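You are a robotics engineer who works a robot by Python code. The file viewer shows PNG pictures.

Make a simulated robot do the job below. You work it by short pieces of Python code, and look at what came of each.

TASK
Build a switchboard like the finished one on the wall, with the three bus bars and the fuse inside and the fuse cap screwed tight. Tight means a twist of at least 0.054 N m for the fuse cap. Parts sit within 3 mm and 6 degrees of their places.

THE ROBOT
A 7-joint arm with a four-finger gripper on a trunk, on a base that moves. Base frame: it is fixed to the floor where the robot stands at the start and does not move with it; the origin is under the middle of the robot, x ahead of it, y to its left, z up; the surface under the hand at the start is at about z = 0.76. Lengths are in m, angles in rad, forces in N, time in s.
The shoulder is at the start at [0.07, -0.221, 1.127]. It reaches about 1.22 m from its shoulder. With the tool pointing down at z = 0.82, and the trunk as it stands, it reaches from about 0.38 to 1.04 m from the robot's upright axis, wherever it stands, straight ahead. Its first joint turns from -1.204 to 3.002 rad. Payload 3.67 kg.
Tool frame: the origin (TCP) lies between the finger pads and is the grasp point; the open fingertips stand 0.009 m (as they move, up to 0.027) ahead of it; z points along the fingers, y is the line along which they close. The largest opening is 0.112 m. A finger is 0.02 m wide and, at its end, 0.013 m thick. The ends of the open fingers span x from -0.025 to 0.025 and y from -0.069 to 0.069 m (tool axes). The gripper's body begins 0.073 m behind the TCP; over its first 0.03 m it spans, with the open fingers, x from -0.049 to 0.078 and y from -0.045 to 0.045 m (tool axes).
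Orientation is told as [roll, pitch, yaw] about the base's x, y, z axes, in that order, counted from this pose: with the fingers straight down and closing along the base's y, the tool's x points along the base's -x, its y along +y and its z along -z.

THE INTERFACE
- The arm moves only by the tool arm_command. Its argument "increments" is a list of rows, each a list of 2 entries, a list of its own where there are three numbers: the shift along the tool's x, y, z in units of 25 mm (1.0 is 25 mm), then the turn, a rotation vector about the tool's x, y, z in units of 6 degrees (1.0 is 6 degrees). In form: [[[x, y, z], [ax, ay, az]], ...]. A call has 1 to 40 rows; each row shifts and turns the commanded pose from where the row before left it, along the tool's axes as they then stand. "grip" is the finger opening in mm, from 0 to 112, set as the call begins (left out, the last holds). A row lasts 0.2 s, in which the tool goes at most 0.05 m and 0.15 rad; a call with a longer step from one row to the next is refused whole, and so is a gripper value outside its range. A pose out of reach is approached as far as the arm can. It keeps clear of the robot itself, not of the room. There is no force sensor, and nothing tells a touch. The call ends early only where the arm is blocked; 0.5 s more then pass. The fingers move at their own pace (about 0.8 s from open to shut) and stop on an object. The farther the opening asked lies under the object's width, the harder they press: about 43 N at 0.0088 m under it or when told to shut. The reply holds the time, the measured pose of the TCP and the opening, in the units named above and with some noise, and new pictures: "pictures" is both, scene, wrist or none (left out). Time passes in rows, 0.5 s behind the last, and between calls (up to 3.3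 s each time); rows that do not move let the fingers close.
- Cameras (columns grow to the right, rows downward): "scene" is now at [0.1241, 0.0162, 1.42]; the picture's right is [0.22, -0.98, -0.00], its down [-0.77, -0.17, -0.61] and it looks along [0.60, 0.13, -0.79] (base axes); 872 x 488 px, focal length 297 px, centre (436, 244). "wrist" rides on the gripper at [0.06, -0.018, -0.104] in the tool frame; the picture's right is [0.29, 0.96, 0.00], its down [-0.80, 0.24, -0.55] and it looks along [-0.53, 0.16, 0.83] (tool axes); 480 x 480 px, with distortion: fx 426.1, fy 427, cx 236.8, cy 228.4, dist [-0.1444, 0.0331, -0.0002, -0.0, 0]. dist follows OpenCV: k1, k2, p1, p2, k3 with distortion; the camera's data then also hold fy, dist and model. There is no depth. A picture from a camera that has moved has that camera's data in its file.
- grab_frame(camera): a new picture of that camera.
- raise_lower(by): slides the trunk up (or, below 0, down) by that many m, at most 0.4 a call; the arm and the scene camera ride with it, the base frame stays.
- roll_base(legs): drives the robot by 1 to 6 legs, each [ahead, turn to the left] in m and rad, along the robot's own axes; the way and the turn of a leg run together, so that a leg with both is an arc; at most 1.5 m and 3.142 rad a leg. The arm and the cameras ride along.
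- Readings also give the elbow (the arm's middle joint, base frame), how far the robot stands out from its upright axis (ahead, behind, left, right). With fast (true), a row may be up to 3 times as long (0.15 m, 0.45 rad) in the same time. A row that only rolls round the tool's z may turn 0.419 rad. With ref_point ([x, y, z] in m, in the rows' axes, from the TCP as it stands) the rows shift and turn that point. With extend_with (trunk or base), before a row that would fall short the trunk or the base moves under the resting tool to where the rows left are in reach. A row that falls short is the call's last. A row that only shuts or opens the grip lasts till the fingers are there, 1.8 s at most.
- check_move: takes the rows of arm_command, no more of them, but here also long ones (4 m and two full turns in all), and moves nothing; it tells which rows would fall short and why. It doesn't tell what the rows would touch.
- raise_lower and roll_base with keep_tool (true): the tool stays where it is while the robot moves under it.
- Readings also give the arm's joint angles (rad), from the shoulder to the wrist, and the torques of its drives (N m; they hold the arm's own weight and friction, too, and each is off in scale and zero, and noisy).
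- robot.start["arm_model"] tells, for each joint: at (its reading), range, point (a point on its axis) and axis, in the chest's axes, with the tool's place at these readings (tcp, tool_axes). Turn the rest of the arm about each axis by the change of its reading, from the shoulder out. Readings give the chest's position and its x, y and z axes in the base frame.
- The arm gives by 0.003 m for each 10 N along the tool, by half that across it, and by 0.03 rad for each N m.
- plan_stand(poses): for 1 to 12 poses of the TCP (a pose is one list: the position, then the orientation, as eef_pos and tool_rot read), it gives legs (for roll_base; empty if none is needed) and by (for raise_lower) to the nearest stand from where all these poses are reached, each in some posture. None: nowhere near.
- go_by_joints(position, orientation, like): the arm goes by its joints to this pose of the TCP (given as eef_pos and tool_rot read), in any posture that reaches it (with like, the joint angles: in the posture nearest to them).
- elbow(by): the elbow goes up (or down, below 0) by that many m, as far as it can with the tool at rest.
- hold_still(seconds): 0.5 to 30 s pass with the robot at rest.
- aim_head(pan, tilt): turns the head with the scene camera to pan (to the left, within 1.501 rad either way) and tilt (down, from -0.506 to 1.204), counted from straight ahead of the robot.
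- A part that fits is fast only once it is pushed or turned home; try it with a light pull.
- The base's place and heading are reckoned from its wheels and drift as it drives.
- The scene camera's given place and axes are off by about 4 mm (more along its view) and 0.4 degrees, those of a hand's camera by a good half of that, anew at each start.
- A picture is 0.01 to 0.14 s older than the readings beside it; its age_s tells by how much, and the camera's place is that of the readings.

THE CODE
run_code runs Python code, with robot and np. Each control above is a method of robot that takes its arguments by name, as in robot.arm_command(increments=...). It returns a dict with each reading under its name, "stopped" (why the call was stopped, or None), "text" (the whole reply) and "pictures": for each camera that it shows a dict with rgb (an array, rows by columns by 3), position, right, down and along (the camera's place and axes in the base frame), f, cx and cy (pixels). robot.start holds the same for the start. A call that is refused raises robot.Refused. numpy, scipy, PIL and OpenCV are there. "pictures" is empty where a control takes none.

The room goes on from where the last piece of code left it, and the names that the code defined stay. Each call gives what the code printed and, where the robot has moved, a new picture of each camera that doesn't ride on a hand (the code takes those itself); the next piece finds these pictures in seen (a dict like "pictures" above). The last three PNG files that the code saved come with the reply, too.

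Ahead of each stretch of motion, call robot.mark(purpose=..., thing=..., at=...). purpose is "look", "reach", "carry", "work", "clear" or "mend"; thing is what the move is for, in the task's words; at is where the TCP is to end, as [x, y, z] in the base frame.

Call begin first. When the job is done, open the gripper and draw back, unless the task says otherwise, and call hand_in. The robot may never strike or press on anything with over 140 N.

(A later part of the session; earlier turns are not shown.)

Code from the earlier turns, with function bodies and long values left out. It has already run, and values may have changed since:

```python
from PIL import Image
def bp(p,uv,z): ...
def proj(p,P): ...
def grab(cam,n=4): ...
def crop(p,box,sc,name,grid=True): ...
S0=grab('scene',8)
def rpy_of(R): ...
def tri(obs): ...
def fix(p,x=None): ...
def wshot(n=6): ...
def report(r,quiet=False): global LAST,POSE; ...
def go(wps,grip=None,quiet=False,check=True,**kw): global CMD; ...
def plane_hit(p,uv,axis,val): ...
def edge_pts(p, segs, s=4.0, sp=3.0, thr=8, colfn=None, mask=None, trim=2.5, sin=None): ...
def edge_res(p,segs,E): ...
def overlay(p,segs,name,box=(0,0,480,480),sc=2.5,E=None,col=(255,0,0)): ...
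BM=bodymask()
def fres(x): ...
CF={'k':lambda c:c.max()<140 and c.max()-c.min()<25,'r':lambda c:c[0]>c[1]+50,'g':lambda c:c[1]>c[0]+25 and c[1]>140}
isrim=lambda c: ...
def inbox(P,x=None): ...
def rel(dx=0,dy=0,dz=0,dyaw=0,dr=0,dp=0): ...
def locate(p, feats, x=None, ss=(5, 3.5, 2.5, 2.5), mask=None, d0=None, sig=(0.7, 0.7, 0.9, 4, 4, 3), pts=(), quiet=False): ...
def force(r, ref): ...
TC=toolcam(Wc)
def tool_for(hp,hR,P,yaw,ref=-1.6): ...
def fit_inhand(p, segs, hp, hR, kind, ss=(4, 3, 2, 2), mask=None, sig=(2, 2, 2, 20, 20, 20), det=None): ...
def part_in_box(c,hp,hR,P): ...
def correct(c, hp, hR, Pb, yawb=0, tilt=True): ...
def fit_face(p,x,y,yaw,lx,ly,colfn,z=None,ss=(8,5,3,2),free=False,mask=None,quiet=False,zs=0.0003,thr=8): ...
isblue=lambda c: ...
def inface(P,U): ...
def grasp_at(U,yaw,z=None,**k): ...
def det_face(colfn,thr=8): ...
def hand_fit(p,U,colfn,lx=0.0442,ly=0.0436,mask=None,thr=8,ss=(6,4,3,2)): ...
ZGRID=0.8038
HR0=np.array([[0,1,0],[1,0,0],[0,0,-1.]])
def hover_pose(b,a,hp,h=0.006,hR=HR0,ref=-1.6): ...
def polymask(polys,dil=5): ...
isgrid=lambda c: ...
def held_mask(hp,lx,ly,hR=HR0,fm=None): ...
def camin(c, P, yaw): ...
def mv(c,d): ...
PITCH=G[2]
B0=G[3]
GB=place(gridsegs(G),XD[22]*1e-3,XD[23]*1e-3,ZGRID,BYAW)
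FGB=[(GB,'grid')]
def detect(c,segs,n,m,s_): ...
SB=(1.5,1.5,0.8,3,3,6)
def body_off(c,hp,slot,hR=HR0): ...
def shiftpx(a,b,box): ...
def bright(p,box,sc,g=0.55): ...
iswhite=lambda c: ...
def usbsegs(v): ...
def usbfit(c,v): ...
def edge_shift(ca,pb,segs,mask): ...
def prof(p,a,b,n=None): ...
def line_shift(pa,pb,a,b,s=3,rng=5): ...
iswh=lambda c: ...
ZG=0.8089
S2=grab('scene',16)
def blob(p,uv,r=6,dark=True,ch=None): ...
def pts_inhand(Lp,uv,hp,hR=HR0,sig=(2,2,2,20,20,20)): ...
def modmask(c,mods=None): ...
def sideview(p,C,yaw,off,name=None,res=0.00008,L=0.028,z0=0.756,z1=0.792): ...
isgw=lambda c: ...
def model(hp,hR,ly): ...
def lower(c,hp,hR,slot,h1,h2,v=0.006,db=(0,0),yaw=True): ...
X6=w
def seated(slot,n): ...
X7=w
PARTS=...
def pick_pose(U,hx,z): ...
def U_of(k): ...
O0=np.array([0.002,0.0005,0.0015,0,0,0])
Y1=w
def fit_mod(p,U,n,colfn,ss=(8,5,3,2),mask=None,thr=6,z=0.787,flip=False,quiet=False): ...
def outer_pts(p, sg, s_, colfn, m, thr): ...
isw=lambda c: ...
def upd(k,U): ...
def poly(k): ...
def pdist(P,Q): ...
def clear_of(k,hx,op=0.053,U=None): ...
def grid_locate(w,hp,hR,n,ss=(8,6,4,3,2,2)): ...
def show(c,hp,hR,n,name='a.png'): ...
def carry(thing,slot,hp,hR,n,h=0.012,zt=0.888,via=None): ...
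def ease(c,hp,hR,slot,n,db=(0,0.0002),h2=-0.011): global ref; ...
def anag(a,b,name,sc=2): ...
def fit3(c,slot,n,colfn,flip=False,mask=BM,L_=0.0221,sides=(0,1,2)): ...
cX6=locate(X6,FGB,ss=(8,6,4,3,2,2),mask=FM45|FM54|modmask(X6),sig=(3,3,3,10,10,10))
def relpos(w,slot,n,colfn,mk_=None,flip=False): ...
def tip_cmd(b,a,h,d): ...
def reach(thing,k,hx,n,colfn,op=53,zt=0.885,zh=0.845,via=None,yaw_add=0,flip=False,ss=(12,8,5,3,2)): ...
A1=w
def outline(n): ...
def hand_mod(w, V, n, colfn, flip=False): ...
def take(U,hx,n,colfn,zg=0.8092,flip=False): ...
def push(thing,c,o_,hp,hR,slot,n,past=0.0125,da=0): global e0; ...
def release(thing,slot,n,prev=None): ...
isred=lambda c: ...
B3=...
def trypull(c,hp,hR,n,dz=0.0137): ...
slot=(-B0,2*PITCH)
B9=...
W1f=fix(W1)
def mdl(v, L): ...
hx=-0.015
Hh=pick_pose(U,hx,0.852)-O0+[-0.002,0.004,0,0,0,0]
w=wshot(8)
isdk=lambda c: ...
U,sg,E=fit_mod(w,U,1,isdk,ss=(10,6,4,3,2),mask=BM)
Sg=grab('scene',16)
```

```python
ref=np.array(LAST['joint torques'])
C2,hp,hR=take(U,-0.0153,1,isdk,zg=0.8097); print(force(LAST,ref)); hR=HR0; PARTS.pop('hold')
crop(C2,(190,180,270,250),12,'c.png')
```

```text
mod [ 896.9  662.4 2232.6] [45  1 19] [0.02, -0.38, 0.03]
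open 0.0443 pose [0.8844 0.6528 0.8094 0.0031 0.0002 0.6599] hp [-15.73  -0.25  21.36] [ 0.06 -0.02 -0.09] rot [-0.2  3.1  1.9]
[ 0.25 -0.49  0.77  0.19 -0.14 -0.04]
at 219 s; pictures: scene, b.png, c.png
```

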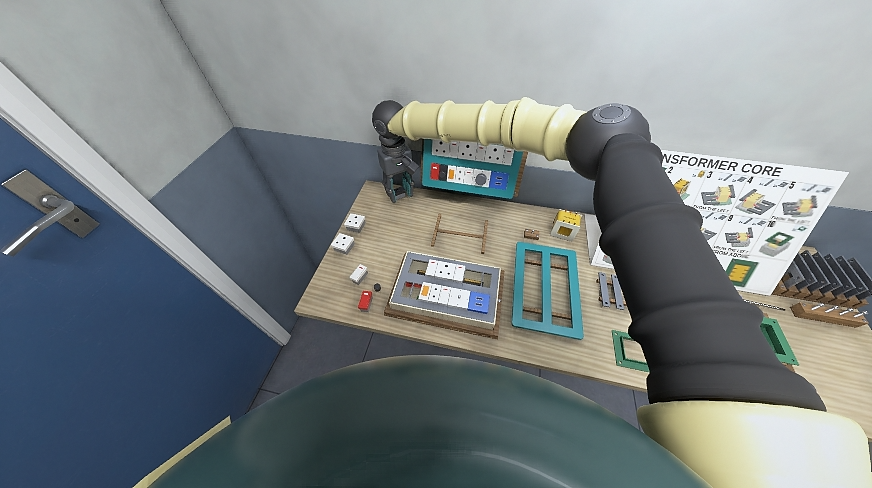

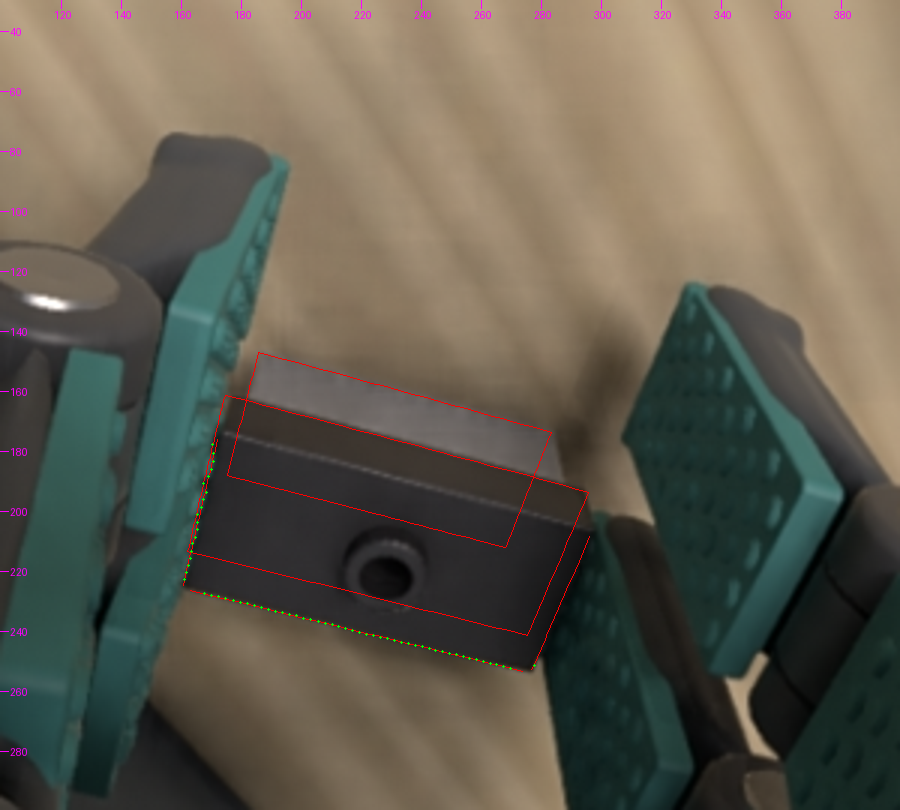

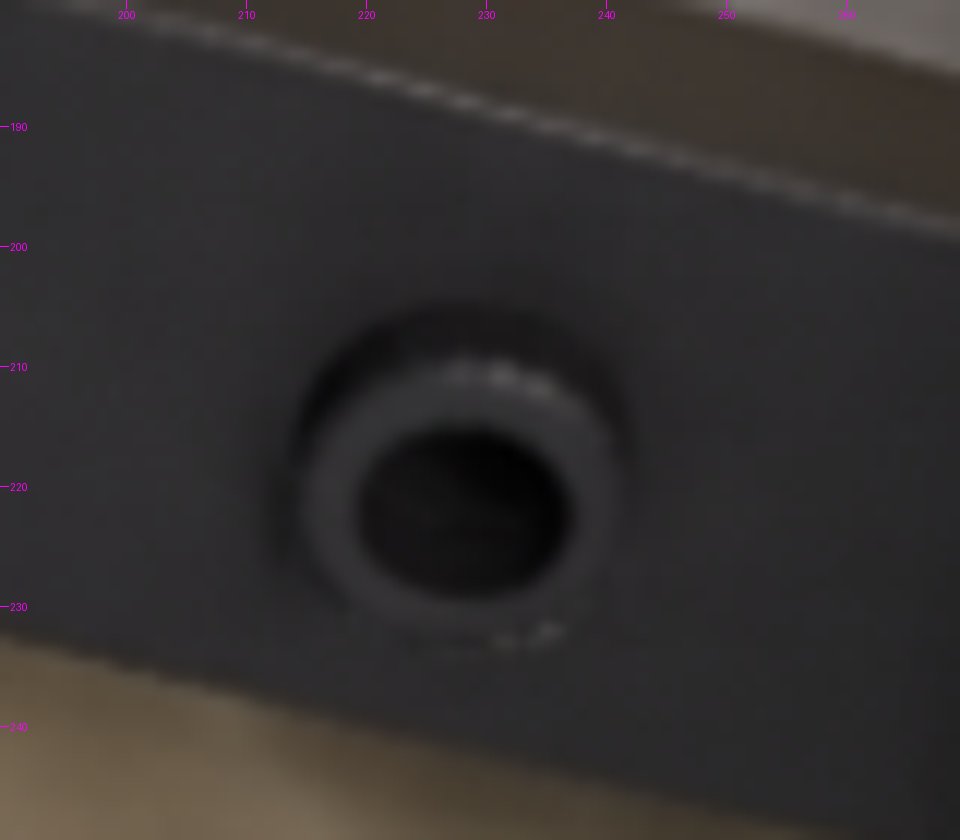

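```python
hole=plane_hit(TC,(228.2,222.2),2,hp[2]-0.003); print('hole in module frame',(HR0.T@(hole-hp)*1e3).round(2))
hp[1]=-0.0001
slot=(-B0,3*PITCH); c=carry('fuse holder',slot,hp,hR,1,h=0.012,via=[[0.78,0.665,0.89,0,0,0.2]])
```

```text
hole in module frame [ 0.45 -0.3   3.  ]
err [ 0.6  0.5  2.3 -2.8  1.6  0.2] open 0.0443
wobble [ 0.1 -0.  -0.5 -2.5 -0.1  0.8] [('grid', 144, 0.33)] tcp [0.5497 0.5484 0.8645] [-0.0025 -0.0009 -1.632 ]
body off mm [-1.07 -0.13 12.4 ] rot mrad [-0.9  2.5  1. ]
at 225 s; pictures: scene, a.png
```

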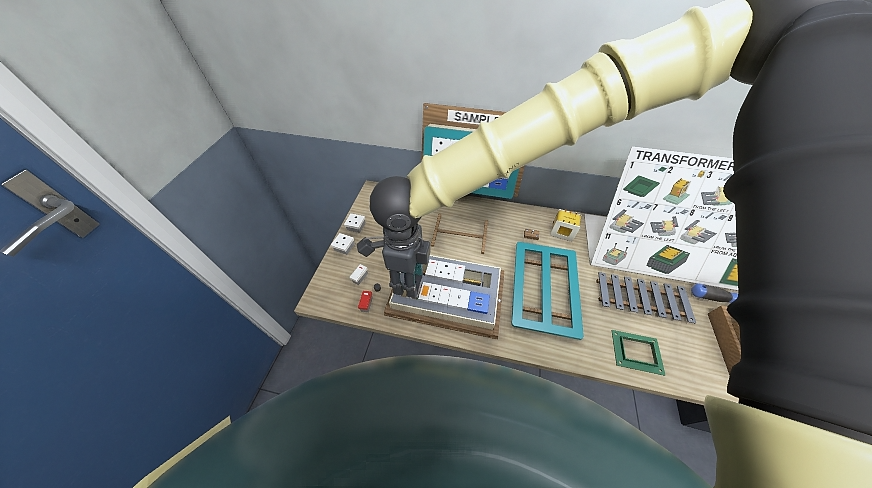

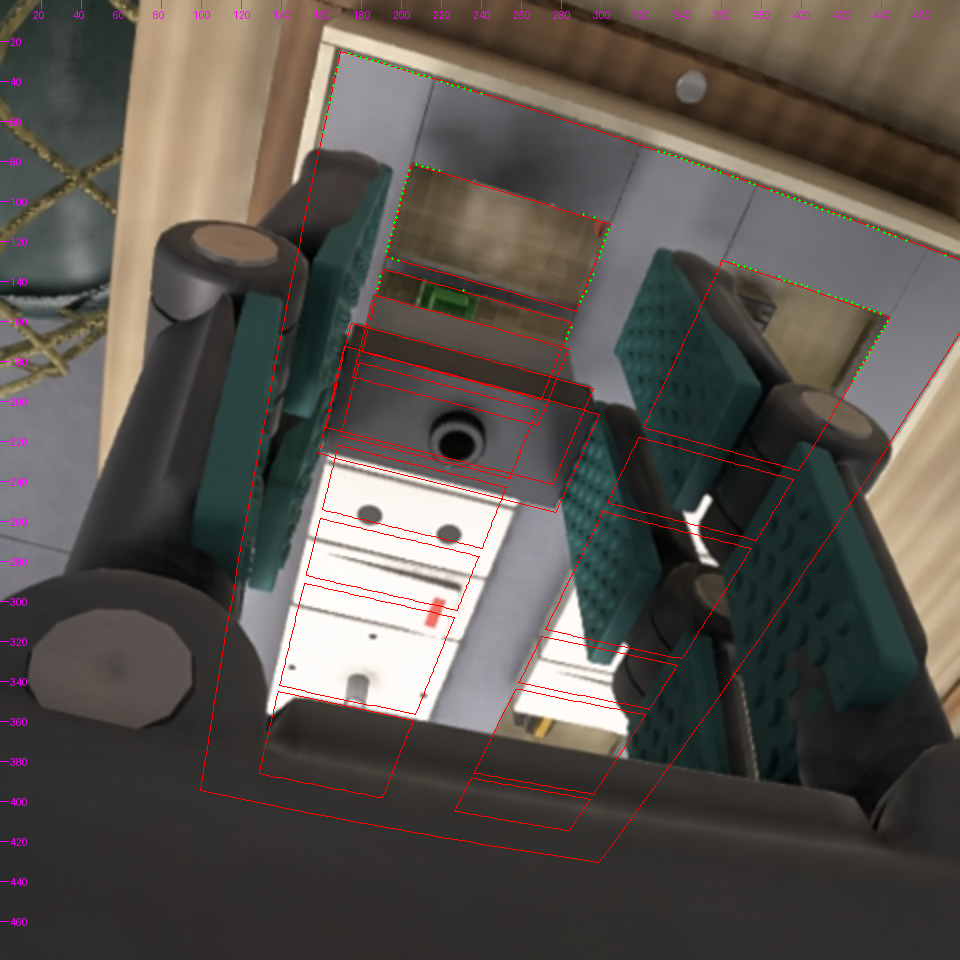

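```python
c,o_,F=ease(c,hp,hR,slot,1,db=(-0.0003,0.0003))
if F[2]<5 and o_[2]<-0.009:
    c,F=push('fuse holder',c,o_,hp,hR,slot,1); C3=c
    C4,s=trypull(c,hp,hR,1,dz=0.0122); print(s)
```

```text
derr [-0.  -0.1 -1.  -2.1 -1.6  1.8] F [ 2.    1.67 -2.19 -0.25  0.43  0.08]
wobble [-1.9  0.4  3.2  0.5 -1.1  0.7] [('grid', 114, 0.08)] tcp [0.5487 0.5497 0.8439] [-0.0038  0.0005 -1.6303]
body off mm [-2.16  1.21 -8.31] rot mrad [0.5 3.8 2.7]
at 226 s; pictures: scene, a.png
```

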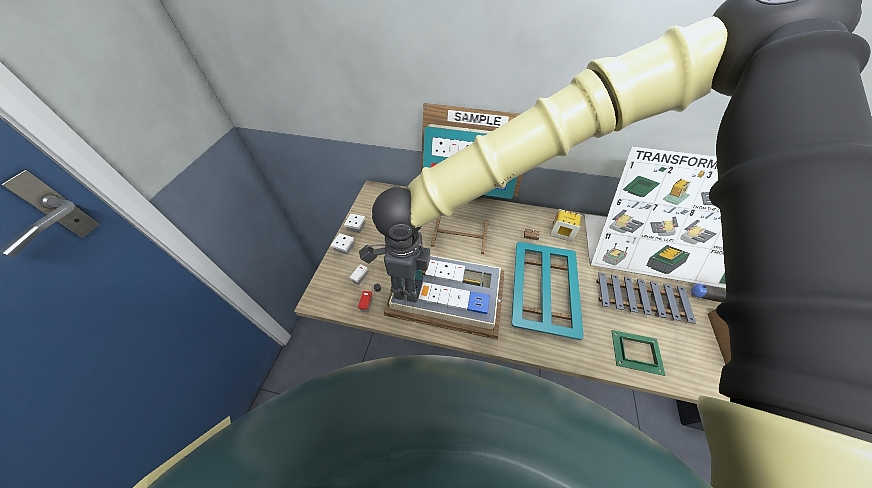

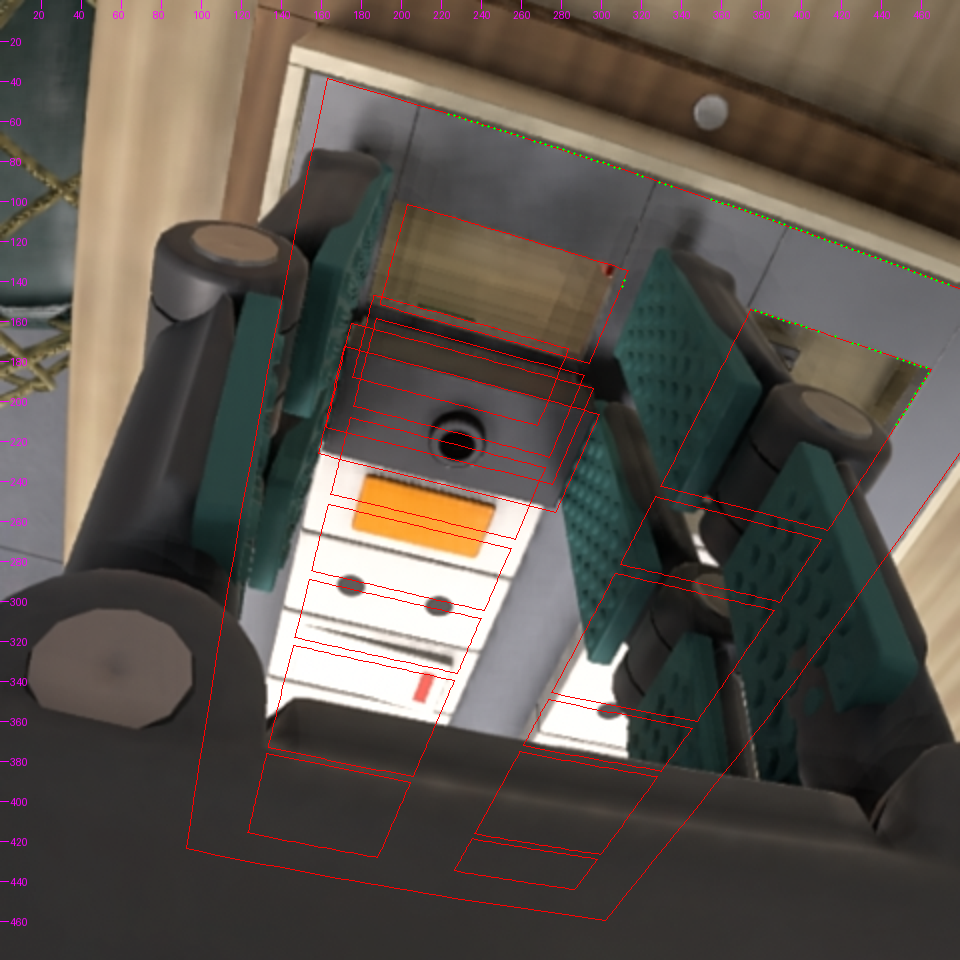

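```python
w=c['raw']; print([c['rgb'][y,x].tolist() for x,y in [(180,60),(250,80),(330,130),(320,160),(250,135),(420,200)]])
def detect(c,segs,n,m,s_):
    if n=='grid': return edge_pts(c,segs,s=s_,sin=max(2.5,s_),colfn=isgrid,mask=m,thr=6)
    if n=='rim': return edge_pts(c,segs,s=s_,sin=max(1.5,s_-1.5),colfn=isrim,mask=m,thr=6)
    return edge_pts(c,segs,s=s_,sin=max(1.5,s_-1.5),sp=2,trim=1.5,colfn=CF[n],mask=m if n!='k' else None,thr=6)
isgrid=lambda c:(c[2]>c[0]-1.0) and (c[2]>c[1]-0.5) and (c.max()-c.min())<0.17*c.max()+3 and c.max()>40
def grid_locate(w,hp,hR,n,ss=(8,6,4,3,2,2),mask=None):
    m=held_mask(hp,0.045,n*PITCH,hR=hR)|modmask(fix(w)) if mask is None else mask
    best=None
    for d0 in [(0,0,0,0,0,0),(1.2,0,0,0,0,0),(-1.2,0,0,0,0,0),(0,1.2,0,0,0,0),(0,-1.2,0,0,0,0)]:
        c=locate(w,FGB,ss=ss,mask=m,sig=SB,d0=d0,quiet=True); rs=edge_res(c,GB,c['E'][0]); sc=(abs(rs)<0.6).sum()-0.5*((c['d']/SB)**2).sum()
        if best is None or sc>best[0]: best=(sc,c,rs)
    sc,c,rs=best; print('wobble',c['d'].round(1),len(rs),(abs(rs)<0.6).sum(),'tcp',c['t'],rpy_of(c['R'])); return c
c=grid_locate(w,hp,hR,1,ss=(6,4,3,2,2)); o_,rv=body_off(c,hp,slot,hR=hR); show(c,hp,hR,1)
```

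```text
[[116, 112, 115], [88, 88, 91], [36, 61, 58], [45, 75, 71], [124, 106, 79], [94, 82, 66]]
wobble [ 0.5  0.4  2.2 -0.8  3.7 -0.3] 148 144 tcp [0.55   0.5495 0.8429] [-0.0084 -0.001  -1.6313]
body off mm [-1.08  0.95 -9.28] rot mrad [-1.   8.4  1.7]
at 226 s; pictures: a.png
```

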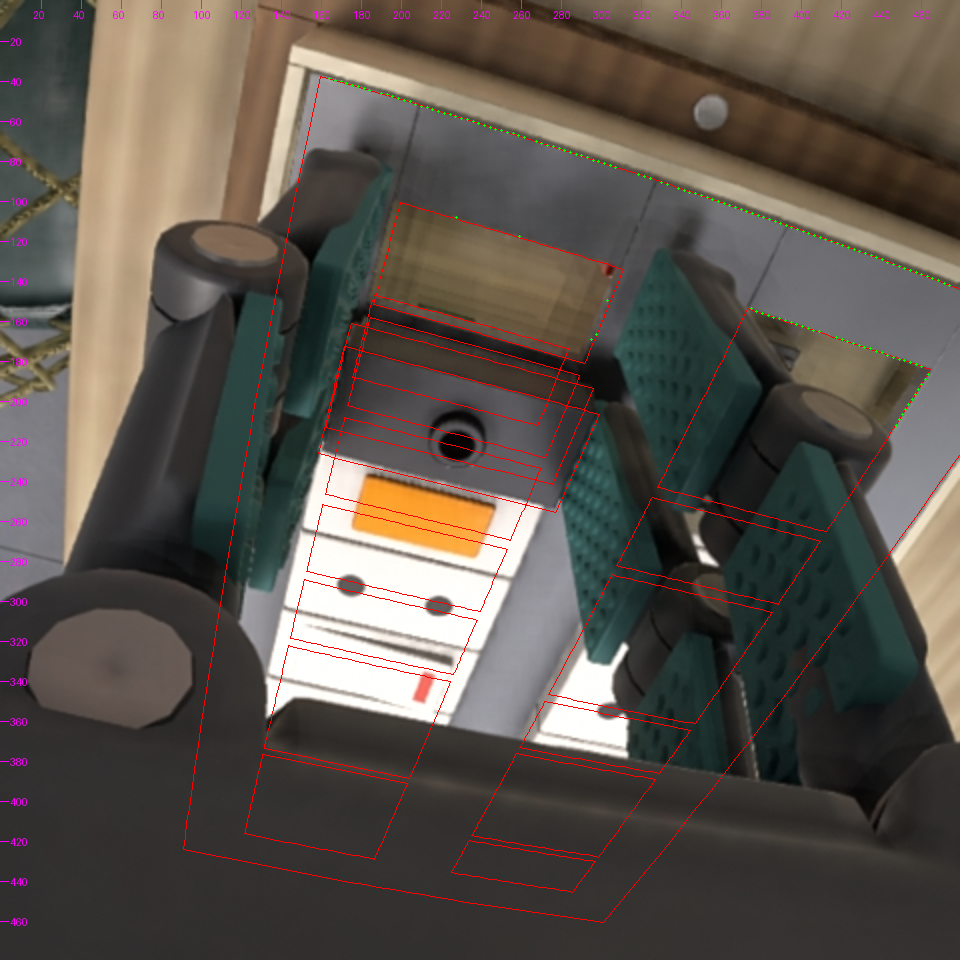

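```python
isgrid=lambda c:(c[2]>c[0]-0.085*c.max()) and (c[2]>c[1]-0.05*c.max()) and (c.max()-c.min())<0.17*c.max()+3 and c.max()>40
c=grid_locate(w,hp,hR,1,ss=(6,4,3,2,2)); o_,rv=body_off(c,hp,slot,hR=hR); show(c,hp,hR,1)
```

```text
wobble [ 4.6 -0.2  1.2  0.  14.9 -2.8] 224 194 tcp [0.5516 0.549  0.8418] [-0.0196 -0.0009 -1.6338]
body off mm [ -0.02   0.64 -10.31] rot mrad [-0.9 19.6 -0.8]
at 226 s; pictures: a.png
```

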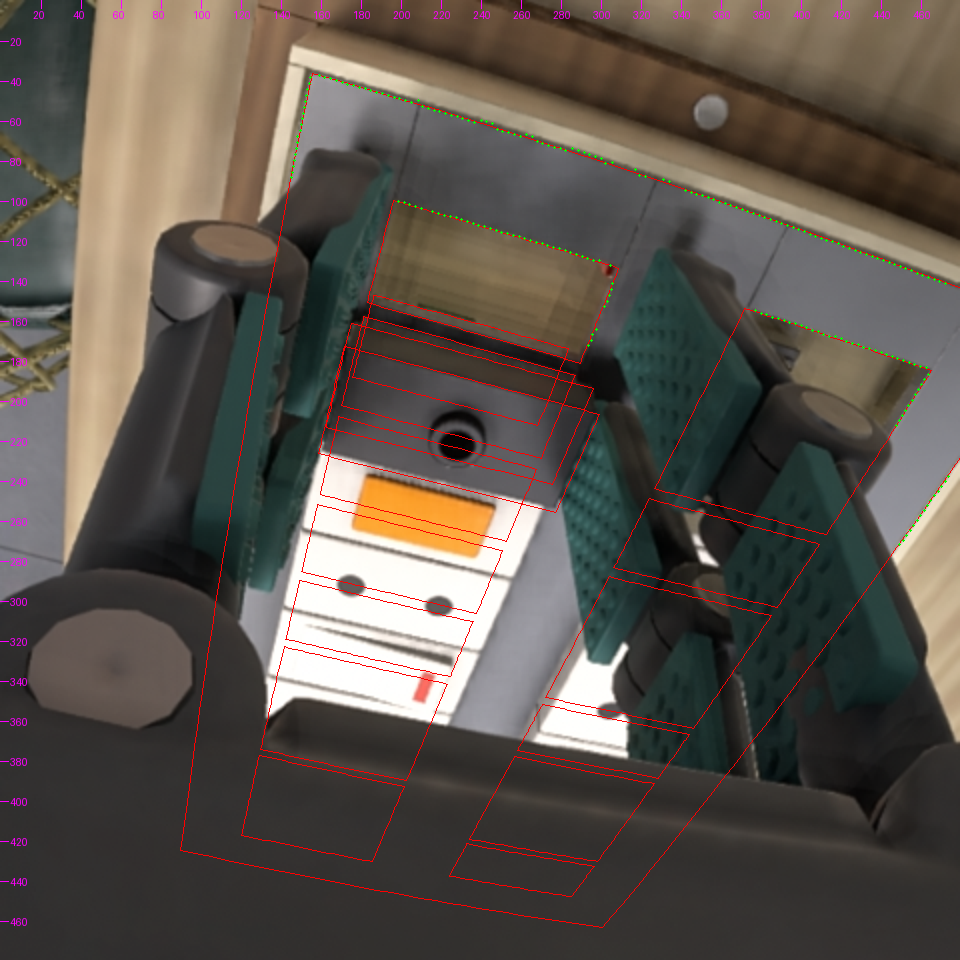

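```python
C3a=c; cur=fix(w)
for nm in ['B8','B9','B3']:
    print(nm,end=' '); grid_locate(globals()[nm],hp,hR,1,ss=(6,4,3,2,2))
w2=wshot(8); print('now',POSE,LAST['joint torques']); c2=grid_locate(w2,hp,hR,1,ss=(6,4,3,2,2))
overlay(c2,GB,'a.png',E=c2['E'][0],box=(120,0,480,300),sc=3.4); crop(w2,(120,0,480,300),3.4,'b.png')
```

```text
B8 wobble [ 0.9 -2.6  0.3  7.6  3.2 -1.2] 273 214 tcp [0.5496 0.5257 0.8348] [-0.0055 -0.0007 -1.6344]
B9 wobble [ 1.  -1.5  0.1  3.1  3.7 -0.2] 262 229 tcp [0.5495 0.5257 0.8348] [-0.0069 -0.0046 -1.6336]
B3 wobble [ 1.1 -0.7  1.2 -0.1  8.8 -1.4] 297 207 tcp [0.548  0.503  0.8341] [-0.007  -0.0114 -1.6337]
now [ 0.5504  0.5493  0.8406 -0.0048  0.     -1.6309] [38.05, 5.74, 10.28, -2.69, -0.1, 0.02, 0.46]
wobble [ 4.8 -0.2  1.2 -0.1 15.6 -3.1] 226 196 tcp [0.5517 0.5491 0.8419] [-0.0204 -0.0011 -1.634 ]
at 226 s; pictures: a.png, b.png
```

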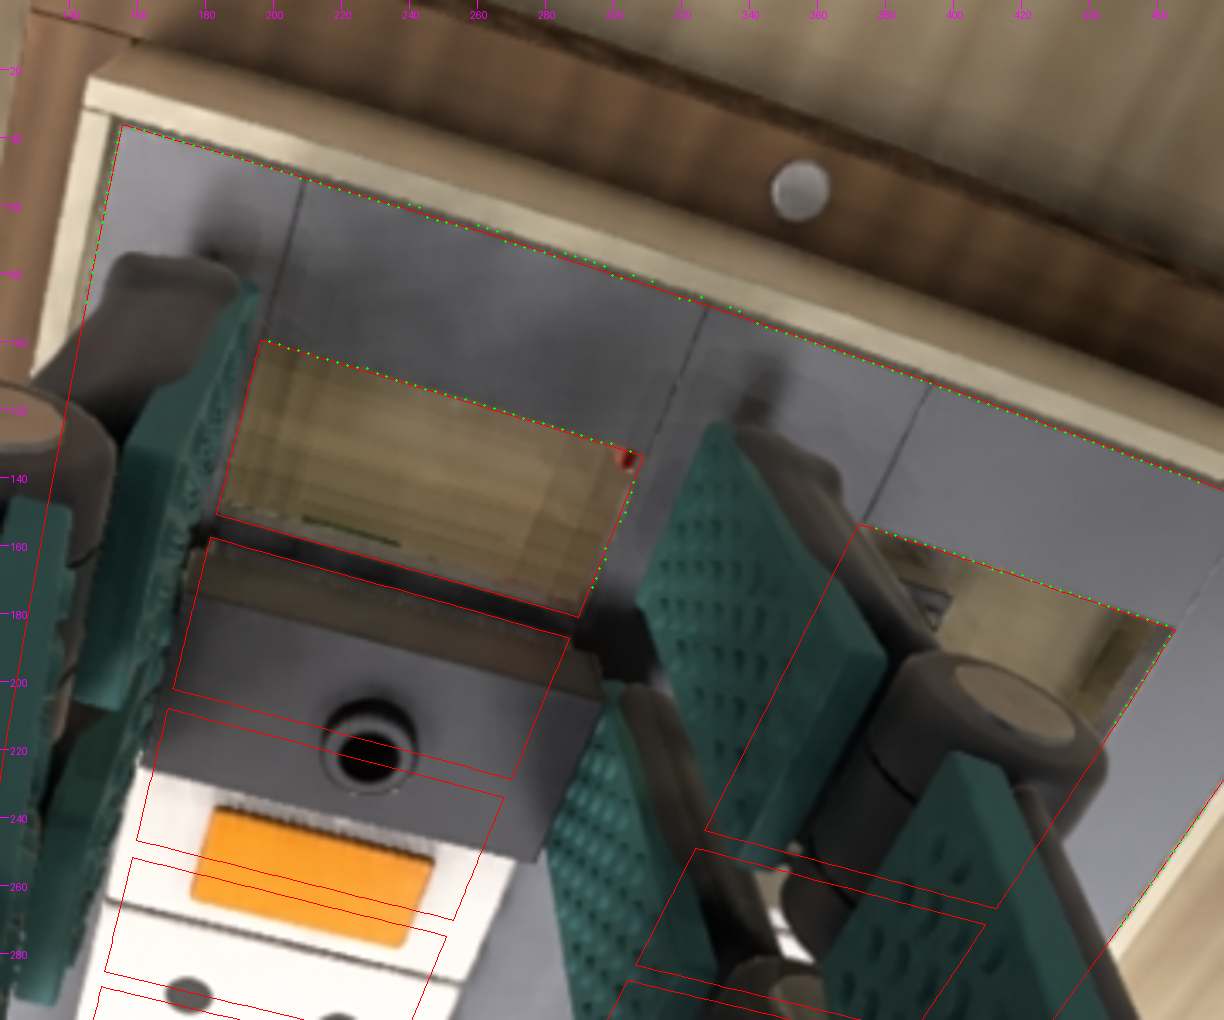

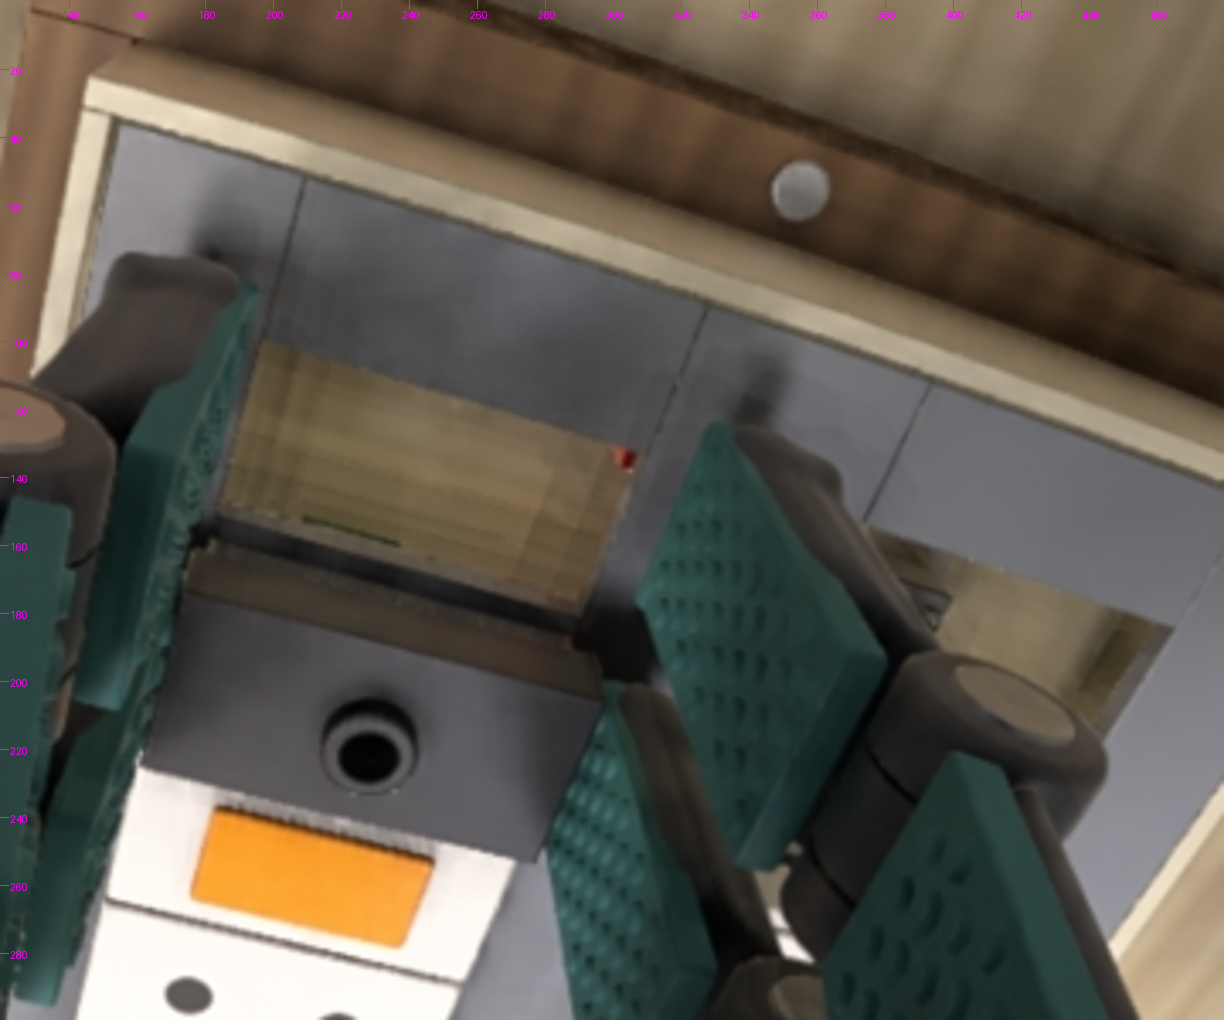

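```python
isgrid=lambda c:(c[2]>c[0]-0.035*c.max()) and (c[2]>c[1]-0.02*c.max()) and (c.max()-c.min())<0.17*c.max()+3 and c.max()>40
SB=(1.5,1.5,0.7,1.5,1.5,5)
c=grid_locate(w2,hp,hR,1,ss=(6,4,3,2,2)); o_,rv=body_off(c,hp,slot,hR=hR); o_[2]=-0.0112
c,F=push('fuse holder',c,o_,hp,hR,slot,1); C3=c
C4,s=trypull(c,hp,hR,1,dz=0.0122); print(s)
```

```text
wobble [ 2.6 -0.4  0.6  0.6  7.5 -2. ] 191 167 tcp [0.5513 0.549  0.8412] [-0.0123  0.0002 -1.6329]
body off mm [ -0.     0.62 -10.92] rot mrad [ 0.2 12.3  0.1]
derr [  0.3   0.7  13.4   5.3 -12.9   0.9] F [ 2.16 -1.2  34.5  -0.21  0.13 -0.02] [ 0.5507  0.55    0.8349  0.0005 -0.0129 -1.63  ]
wobble [ 2.4 -0.7  1.1 -0.2 10.1 -4.4] 198 169 tcp [0.5508 0.5492 0.836 ] [-0.0096 -0.0138 -1.6342]
body off mm [ -0.36   0.15 -15.97] rot mrad [-13.8   9.6  -1.3]
tips 3.37
err [ 2.4  0.9  3.1 -0.5 -8.5  2. ] F [ 2.15  0.05  1.93 -0.49  0.35  0.06] [ 0.5522  0.5498  0.8356 -0.0005 -0.0085 -1.631 ]
{1: 0.03, 2: -0.11, 3: -0.06, 4: 0.09, 5: -0.08, 28: 0.12, 29: -0.12}
0.09
at 227 s; pictures: scene, a.png, b.png
```

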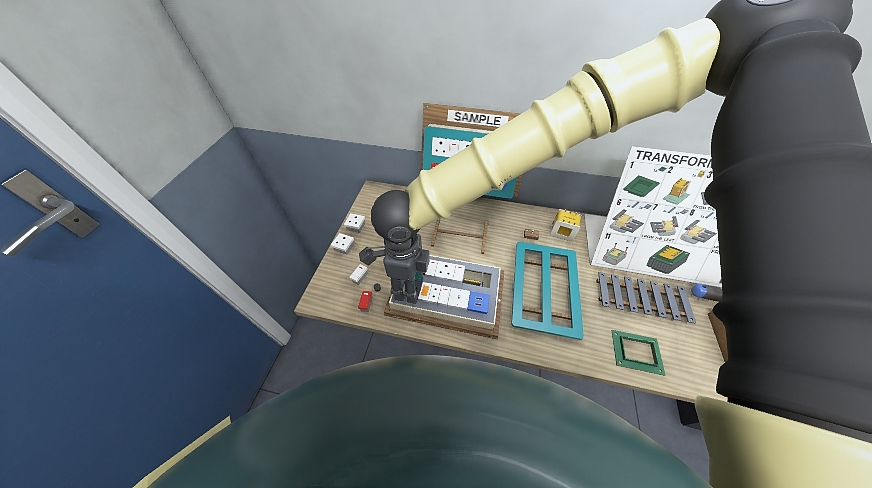

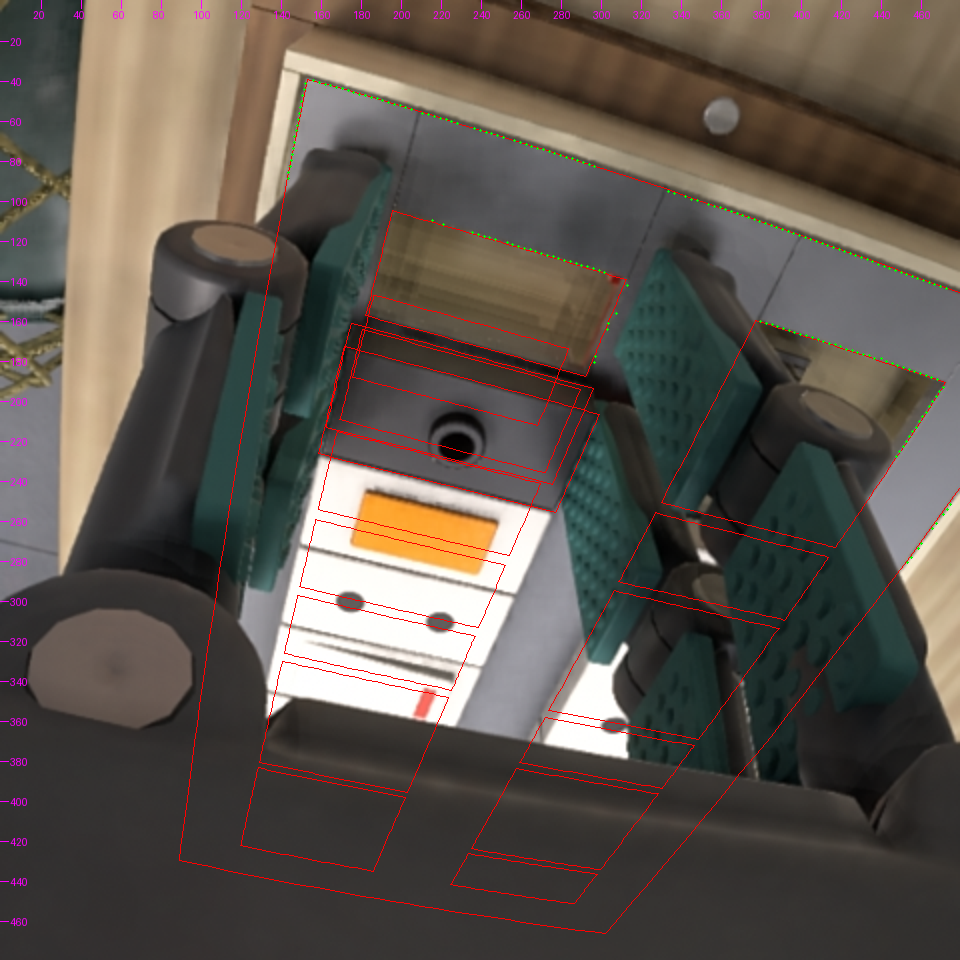

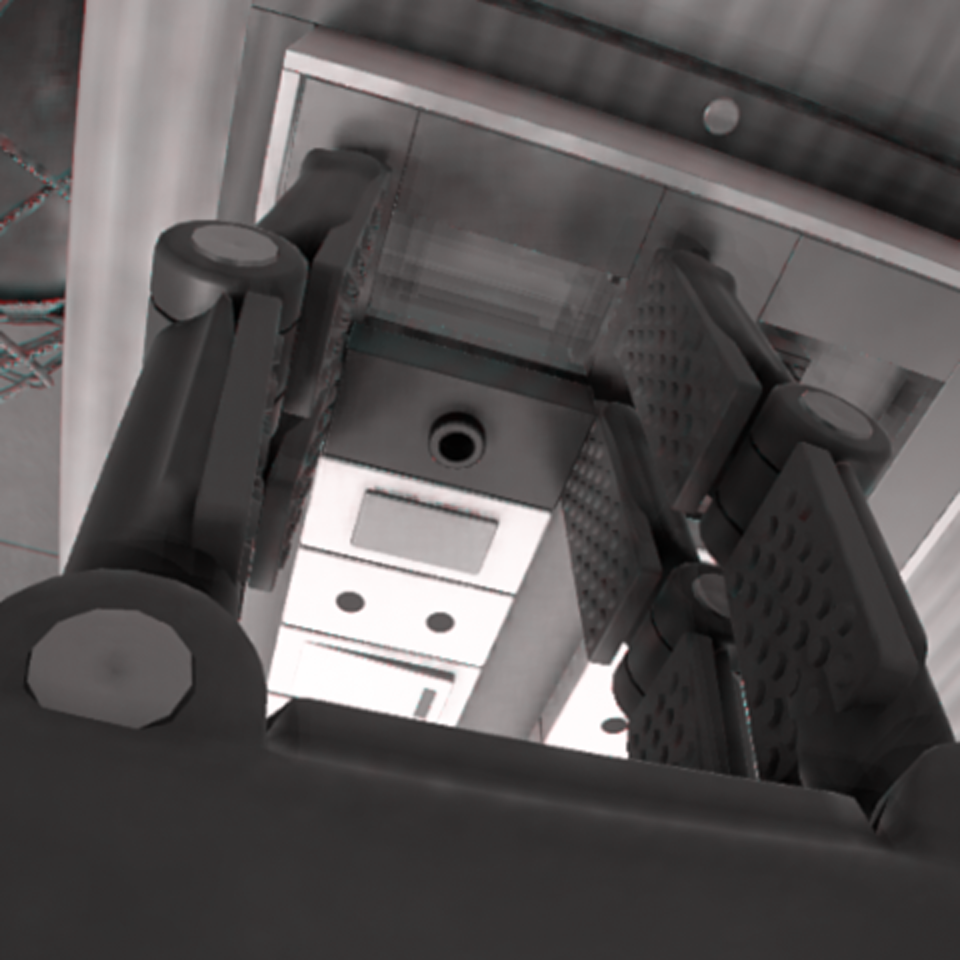

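```python
Image.fromarray(np.vstack([np.hstack([bright(Y1,(125,262,175,312),10,0.7),bright(A1,(0,106,50,156),10,0.7)]),np.hstack([bright(X6,(243,305,293,355),10,0.7),bright(X7,(243,310,293,360),10,0.7)])])).save('a.png')
X,e=tri([(Y1,(150,294)),(A1,(18.5,137)),(cX6,(268,334.5))]); print(X,e)
```

```text
[0.5664 0.6378 0.7701] [array([-0.7, -0.5]), array([0.5, 0.8]), array([-0.3,  0.2])]
at 227 s; pictures: a.png
```

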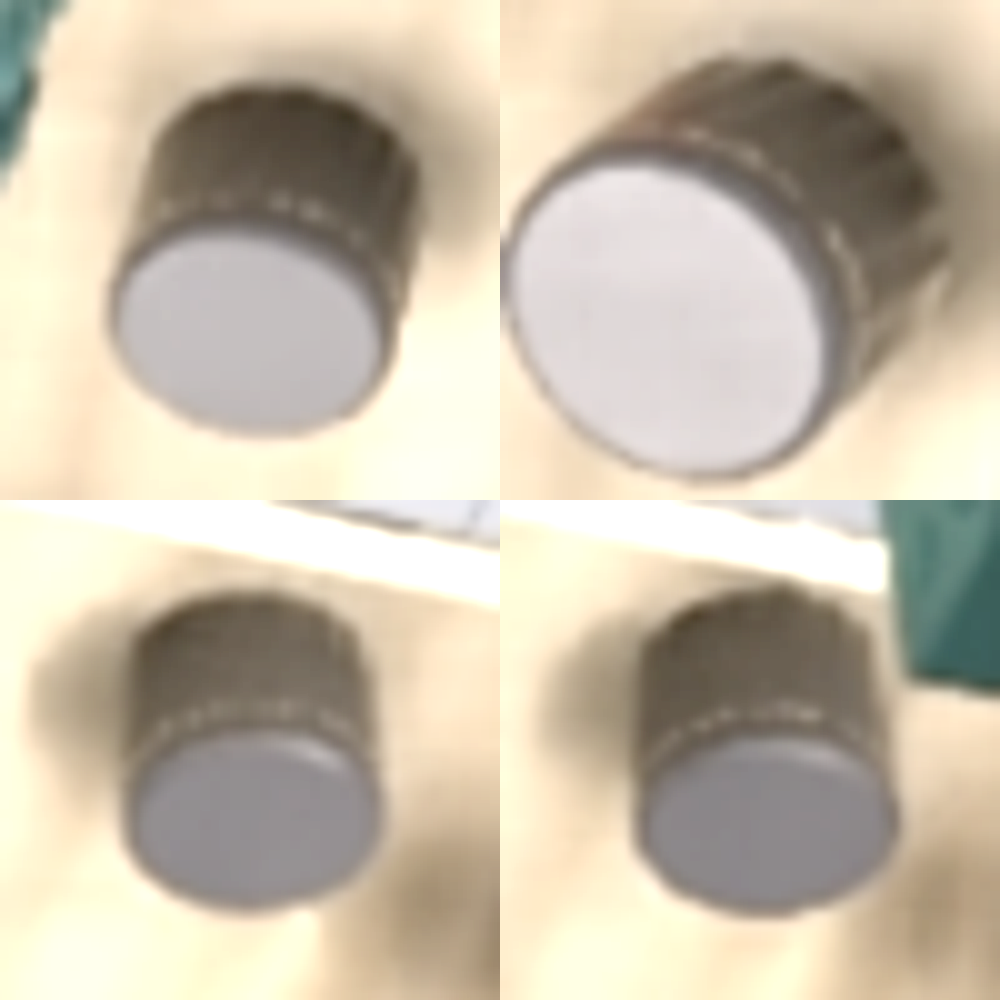

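```python
C5=release('fuse holder',slot,1,C4)
isred=lambda c:c[0]>1.6*c[1] and c[0]>70 and c[0]>1.6*c[2]
w,U=reach('red switch','red',-0.015,1,isred,zt=0.875,ss=(8,5,3,2)); D1=w
```

```text
hand sprang by [ 0.54  0.51 -0.6 ] reading -0.9
err [ 1.5  0.1  2.   4.1 -2.2 -4.8] [1.939, -0.124, 1.201, 2.019, 1.751, 1.056, 0.361]
mod [518.2 648.9  25.9] [38 17 17] [-0.02, 0.28, 0.08]
clearances {(1, 's2'): 5.9}
at 230 s; pictures: scene, a.png
```

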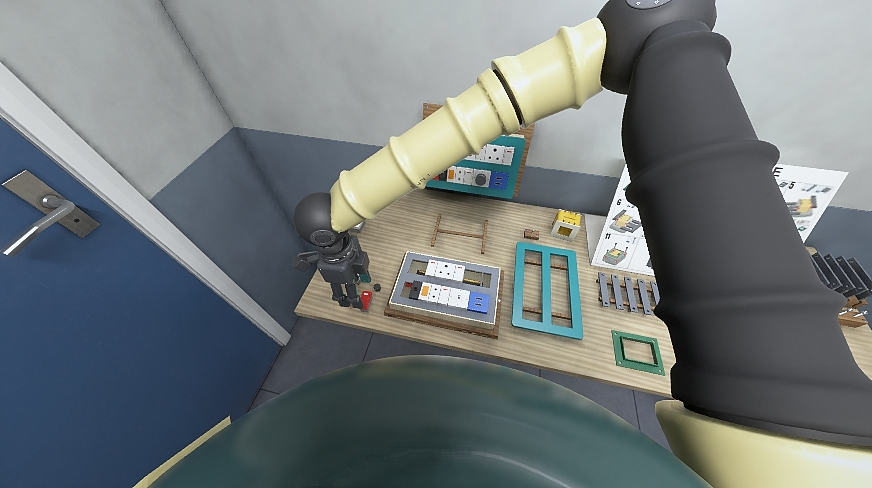

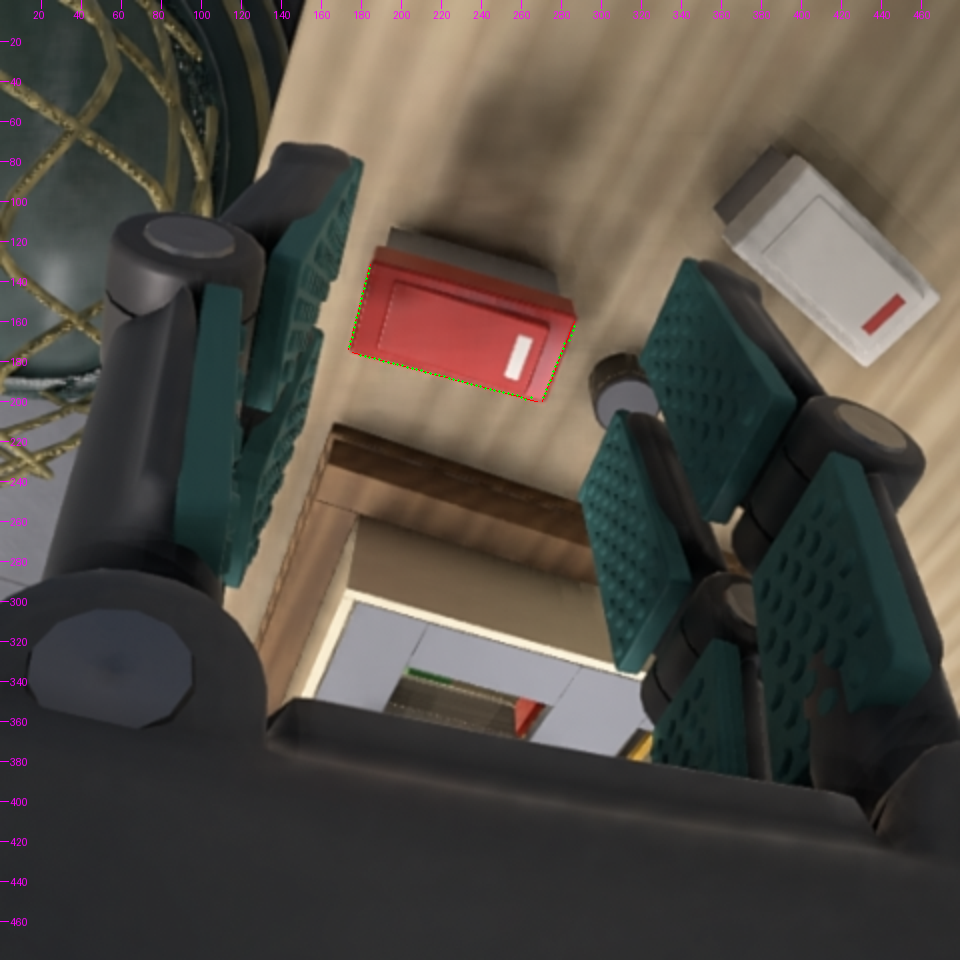

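```python
D2,hp,hR=take(U,-0.0153,1,isred,zg=0.8097); hR=HR0; PARTS.pop('red')
# landmarks: the two-pin socket's holes, from the well constrained pictures
Hs=[]
for cc_ in (B3,):
    for uv in [(202,210),(255,223.5)]: Hs.append(bp(cc_,blob(cc_,uv,11),ZGRID+0.0092))
print(inbox(np.array(Hs))*1e3)
slot=(-B0,4*PITCH); c=carry('red switch',slot,hp,hR,1,h=0.014)
print(proj(c,Hs))
```

```text
mod [519.  651.3  33.3] [46 19 20] [0.0, 1.28, 0.91]
open 0.0445 pose [ 0.5189  0.6644  0.8083  0.003   0.0001 -1.5425] hp [-14.08  -0.18  21.71] [-0.93  0.17  1.37] rot [-0.1  3.   5. ]
[[-42.5057  22.3162 813.    ]
 [-23.304   22.1321 813.    ]]
err [2.2 1.1 0.9 2.8 0.8 3.2] open 0.0445
wobble [-0.7 -0.8 -0.6 -0.4  0.7  0. ] 62 57 tcp [0.5516 0.5695 0.8654] [ 0.0022  0.0004 -1.6298]
body off mm [-0.25  0.29 12.89] rot mrad [ 0.4 -2.2  3.2]
[[173.4172 287.5265]
 [210.8897 296.3762]]
at 234 s; pictures: scene, b.png, a.png
```

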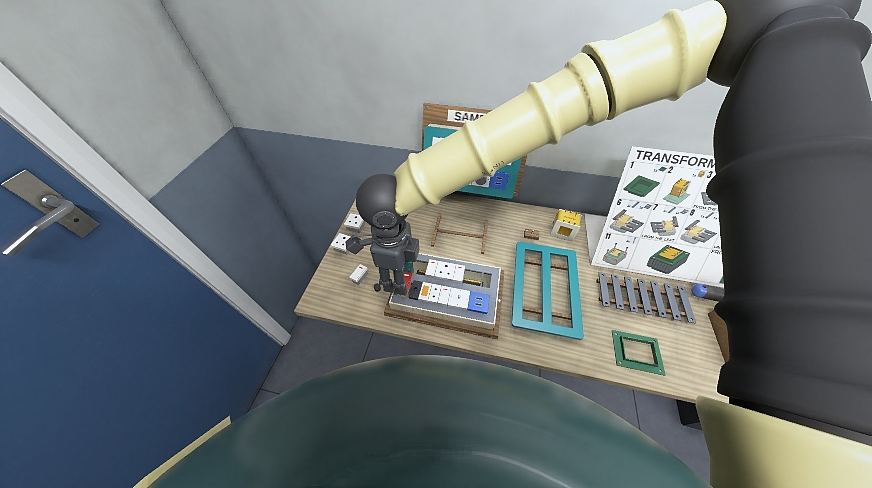

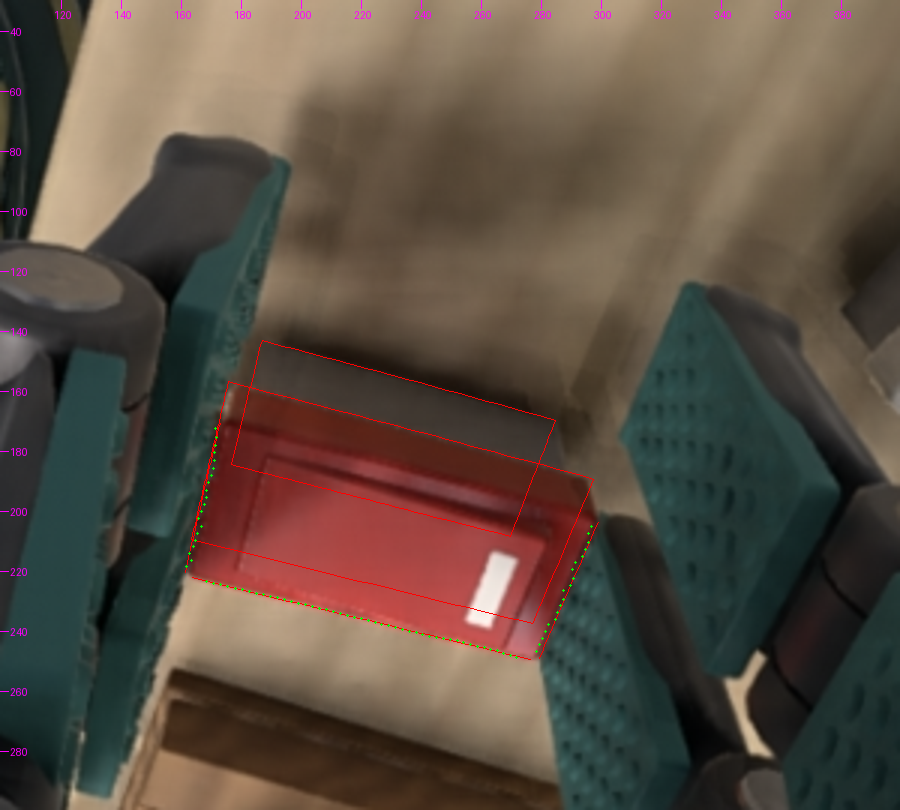

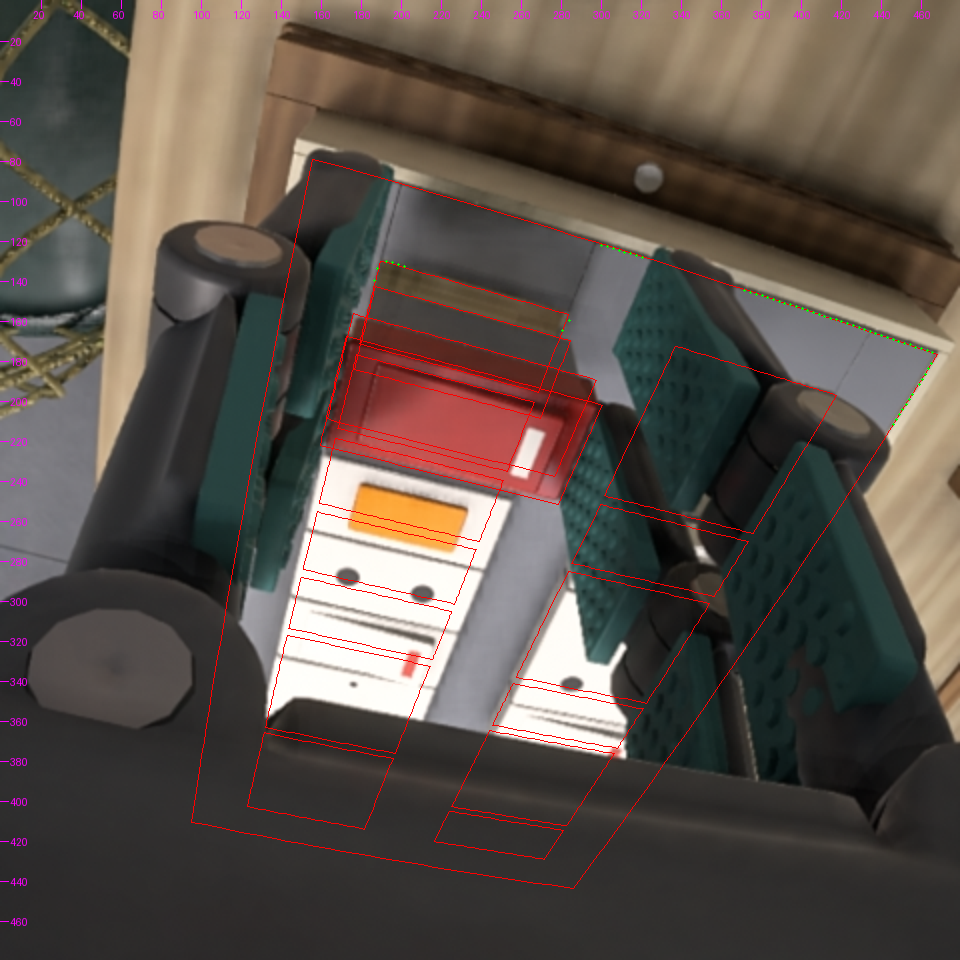

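```python
c,o_,F=ease(c,hp,hR,slot,1,db=(0,0.0003),h2=-0.013); print(POSE, proj(c,Hs))
zb=POSE[2]-hp[2]-0.027-ZGRID; print('depth by readings',zb)
if F[2]<4 and zb<-0.011:
    o_[2]=(o_[2]+zb)/2
    c,F=push('red switch',c,o_,hp,hR,slot,1); D3=c
    D4,s=trypull(c,hp,hR,1,dz=0.0122); print(s)
```

```text
derr [-0.6 -1.4  1.8 -1.8 -0.2 -4. ] F [0.85 0.64 2.73 0.03 0.36 0.02]
wobble [-0.6  0.3 -0.1  0.1  0.2 -0.9] 79 79 tcp [0.5515 0.5693 0.8417] [ 0.0009  0.0007 -1.6347]
body off mm [ -0.51   0.12 -10.78] rot mrad [ 0.7 -0.9 -1.7]
[ 0.5522  0.569   0.8419  0.0011  0.0006 -1.6338] [[168.3894 322.7683]
 [209.6297 331.8385]]
depth by readings -0.010632150115622352
at 236 s; pictures: scene, a.png
```

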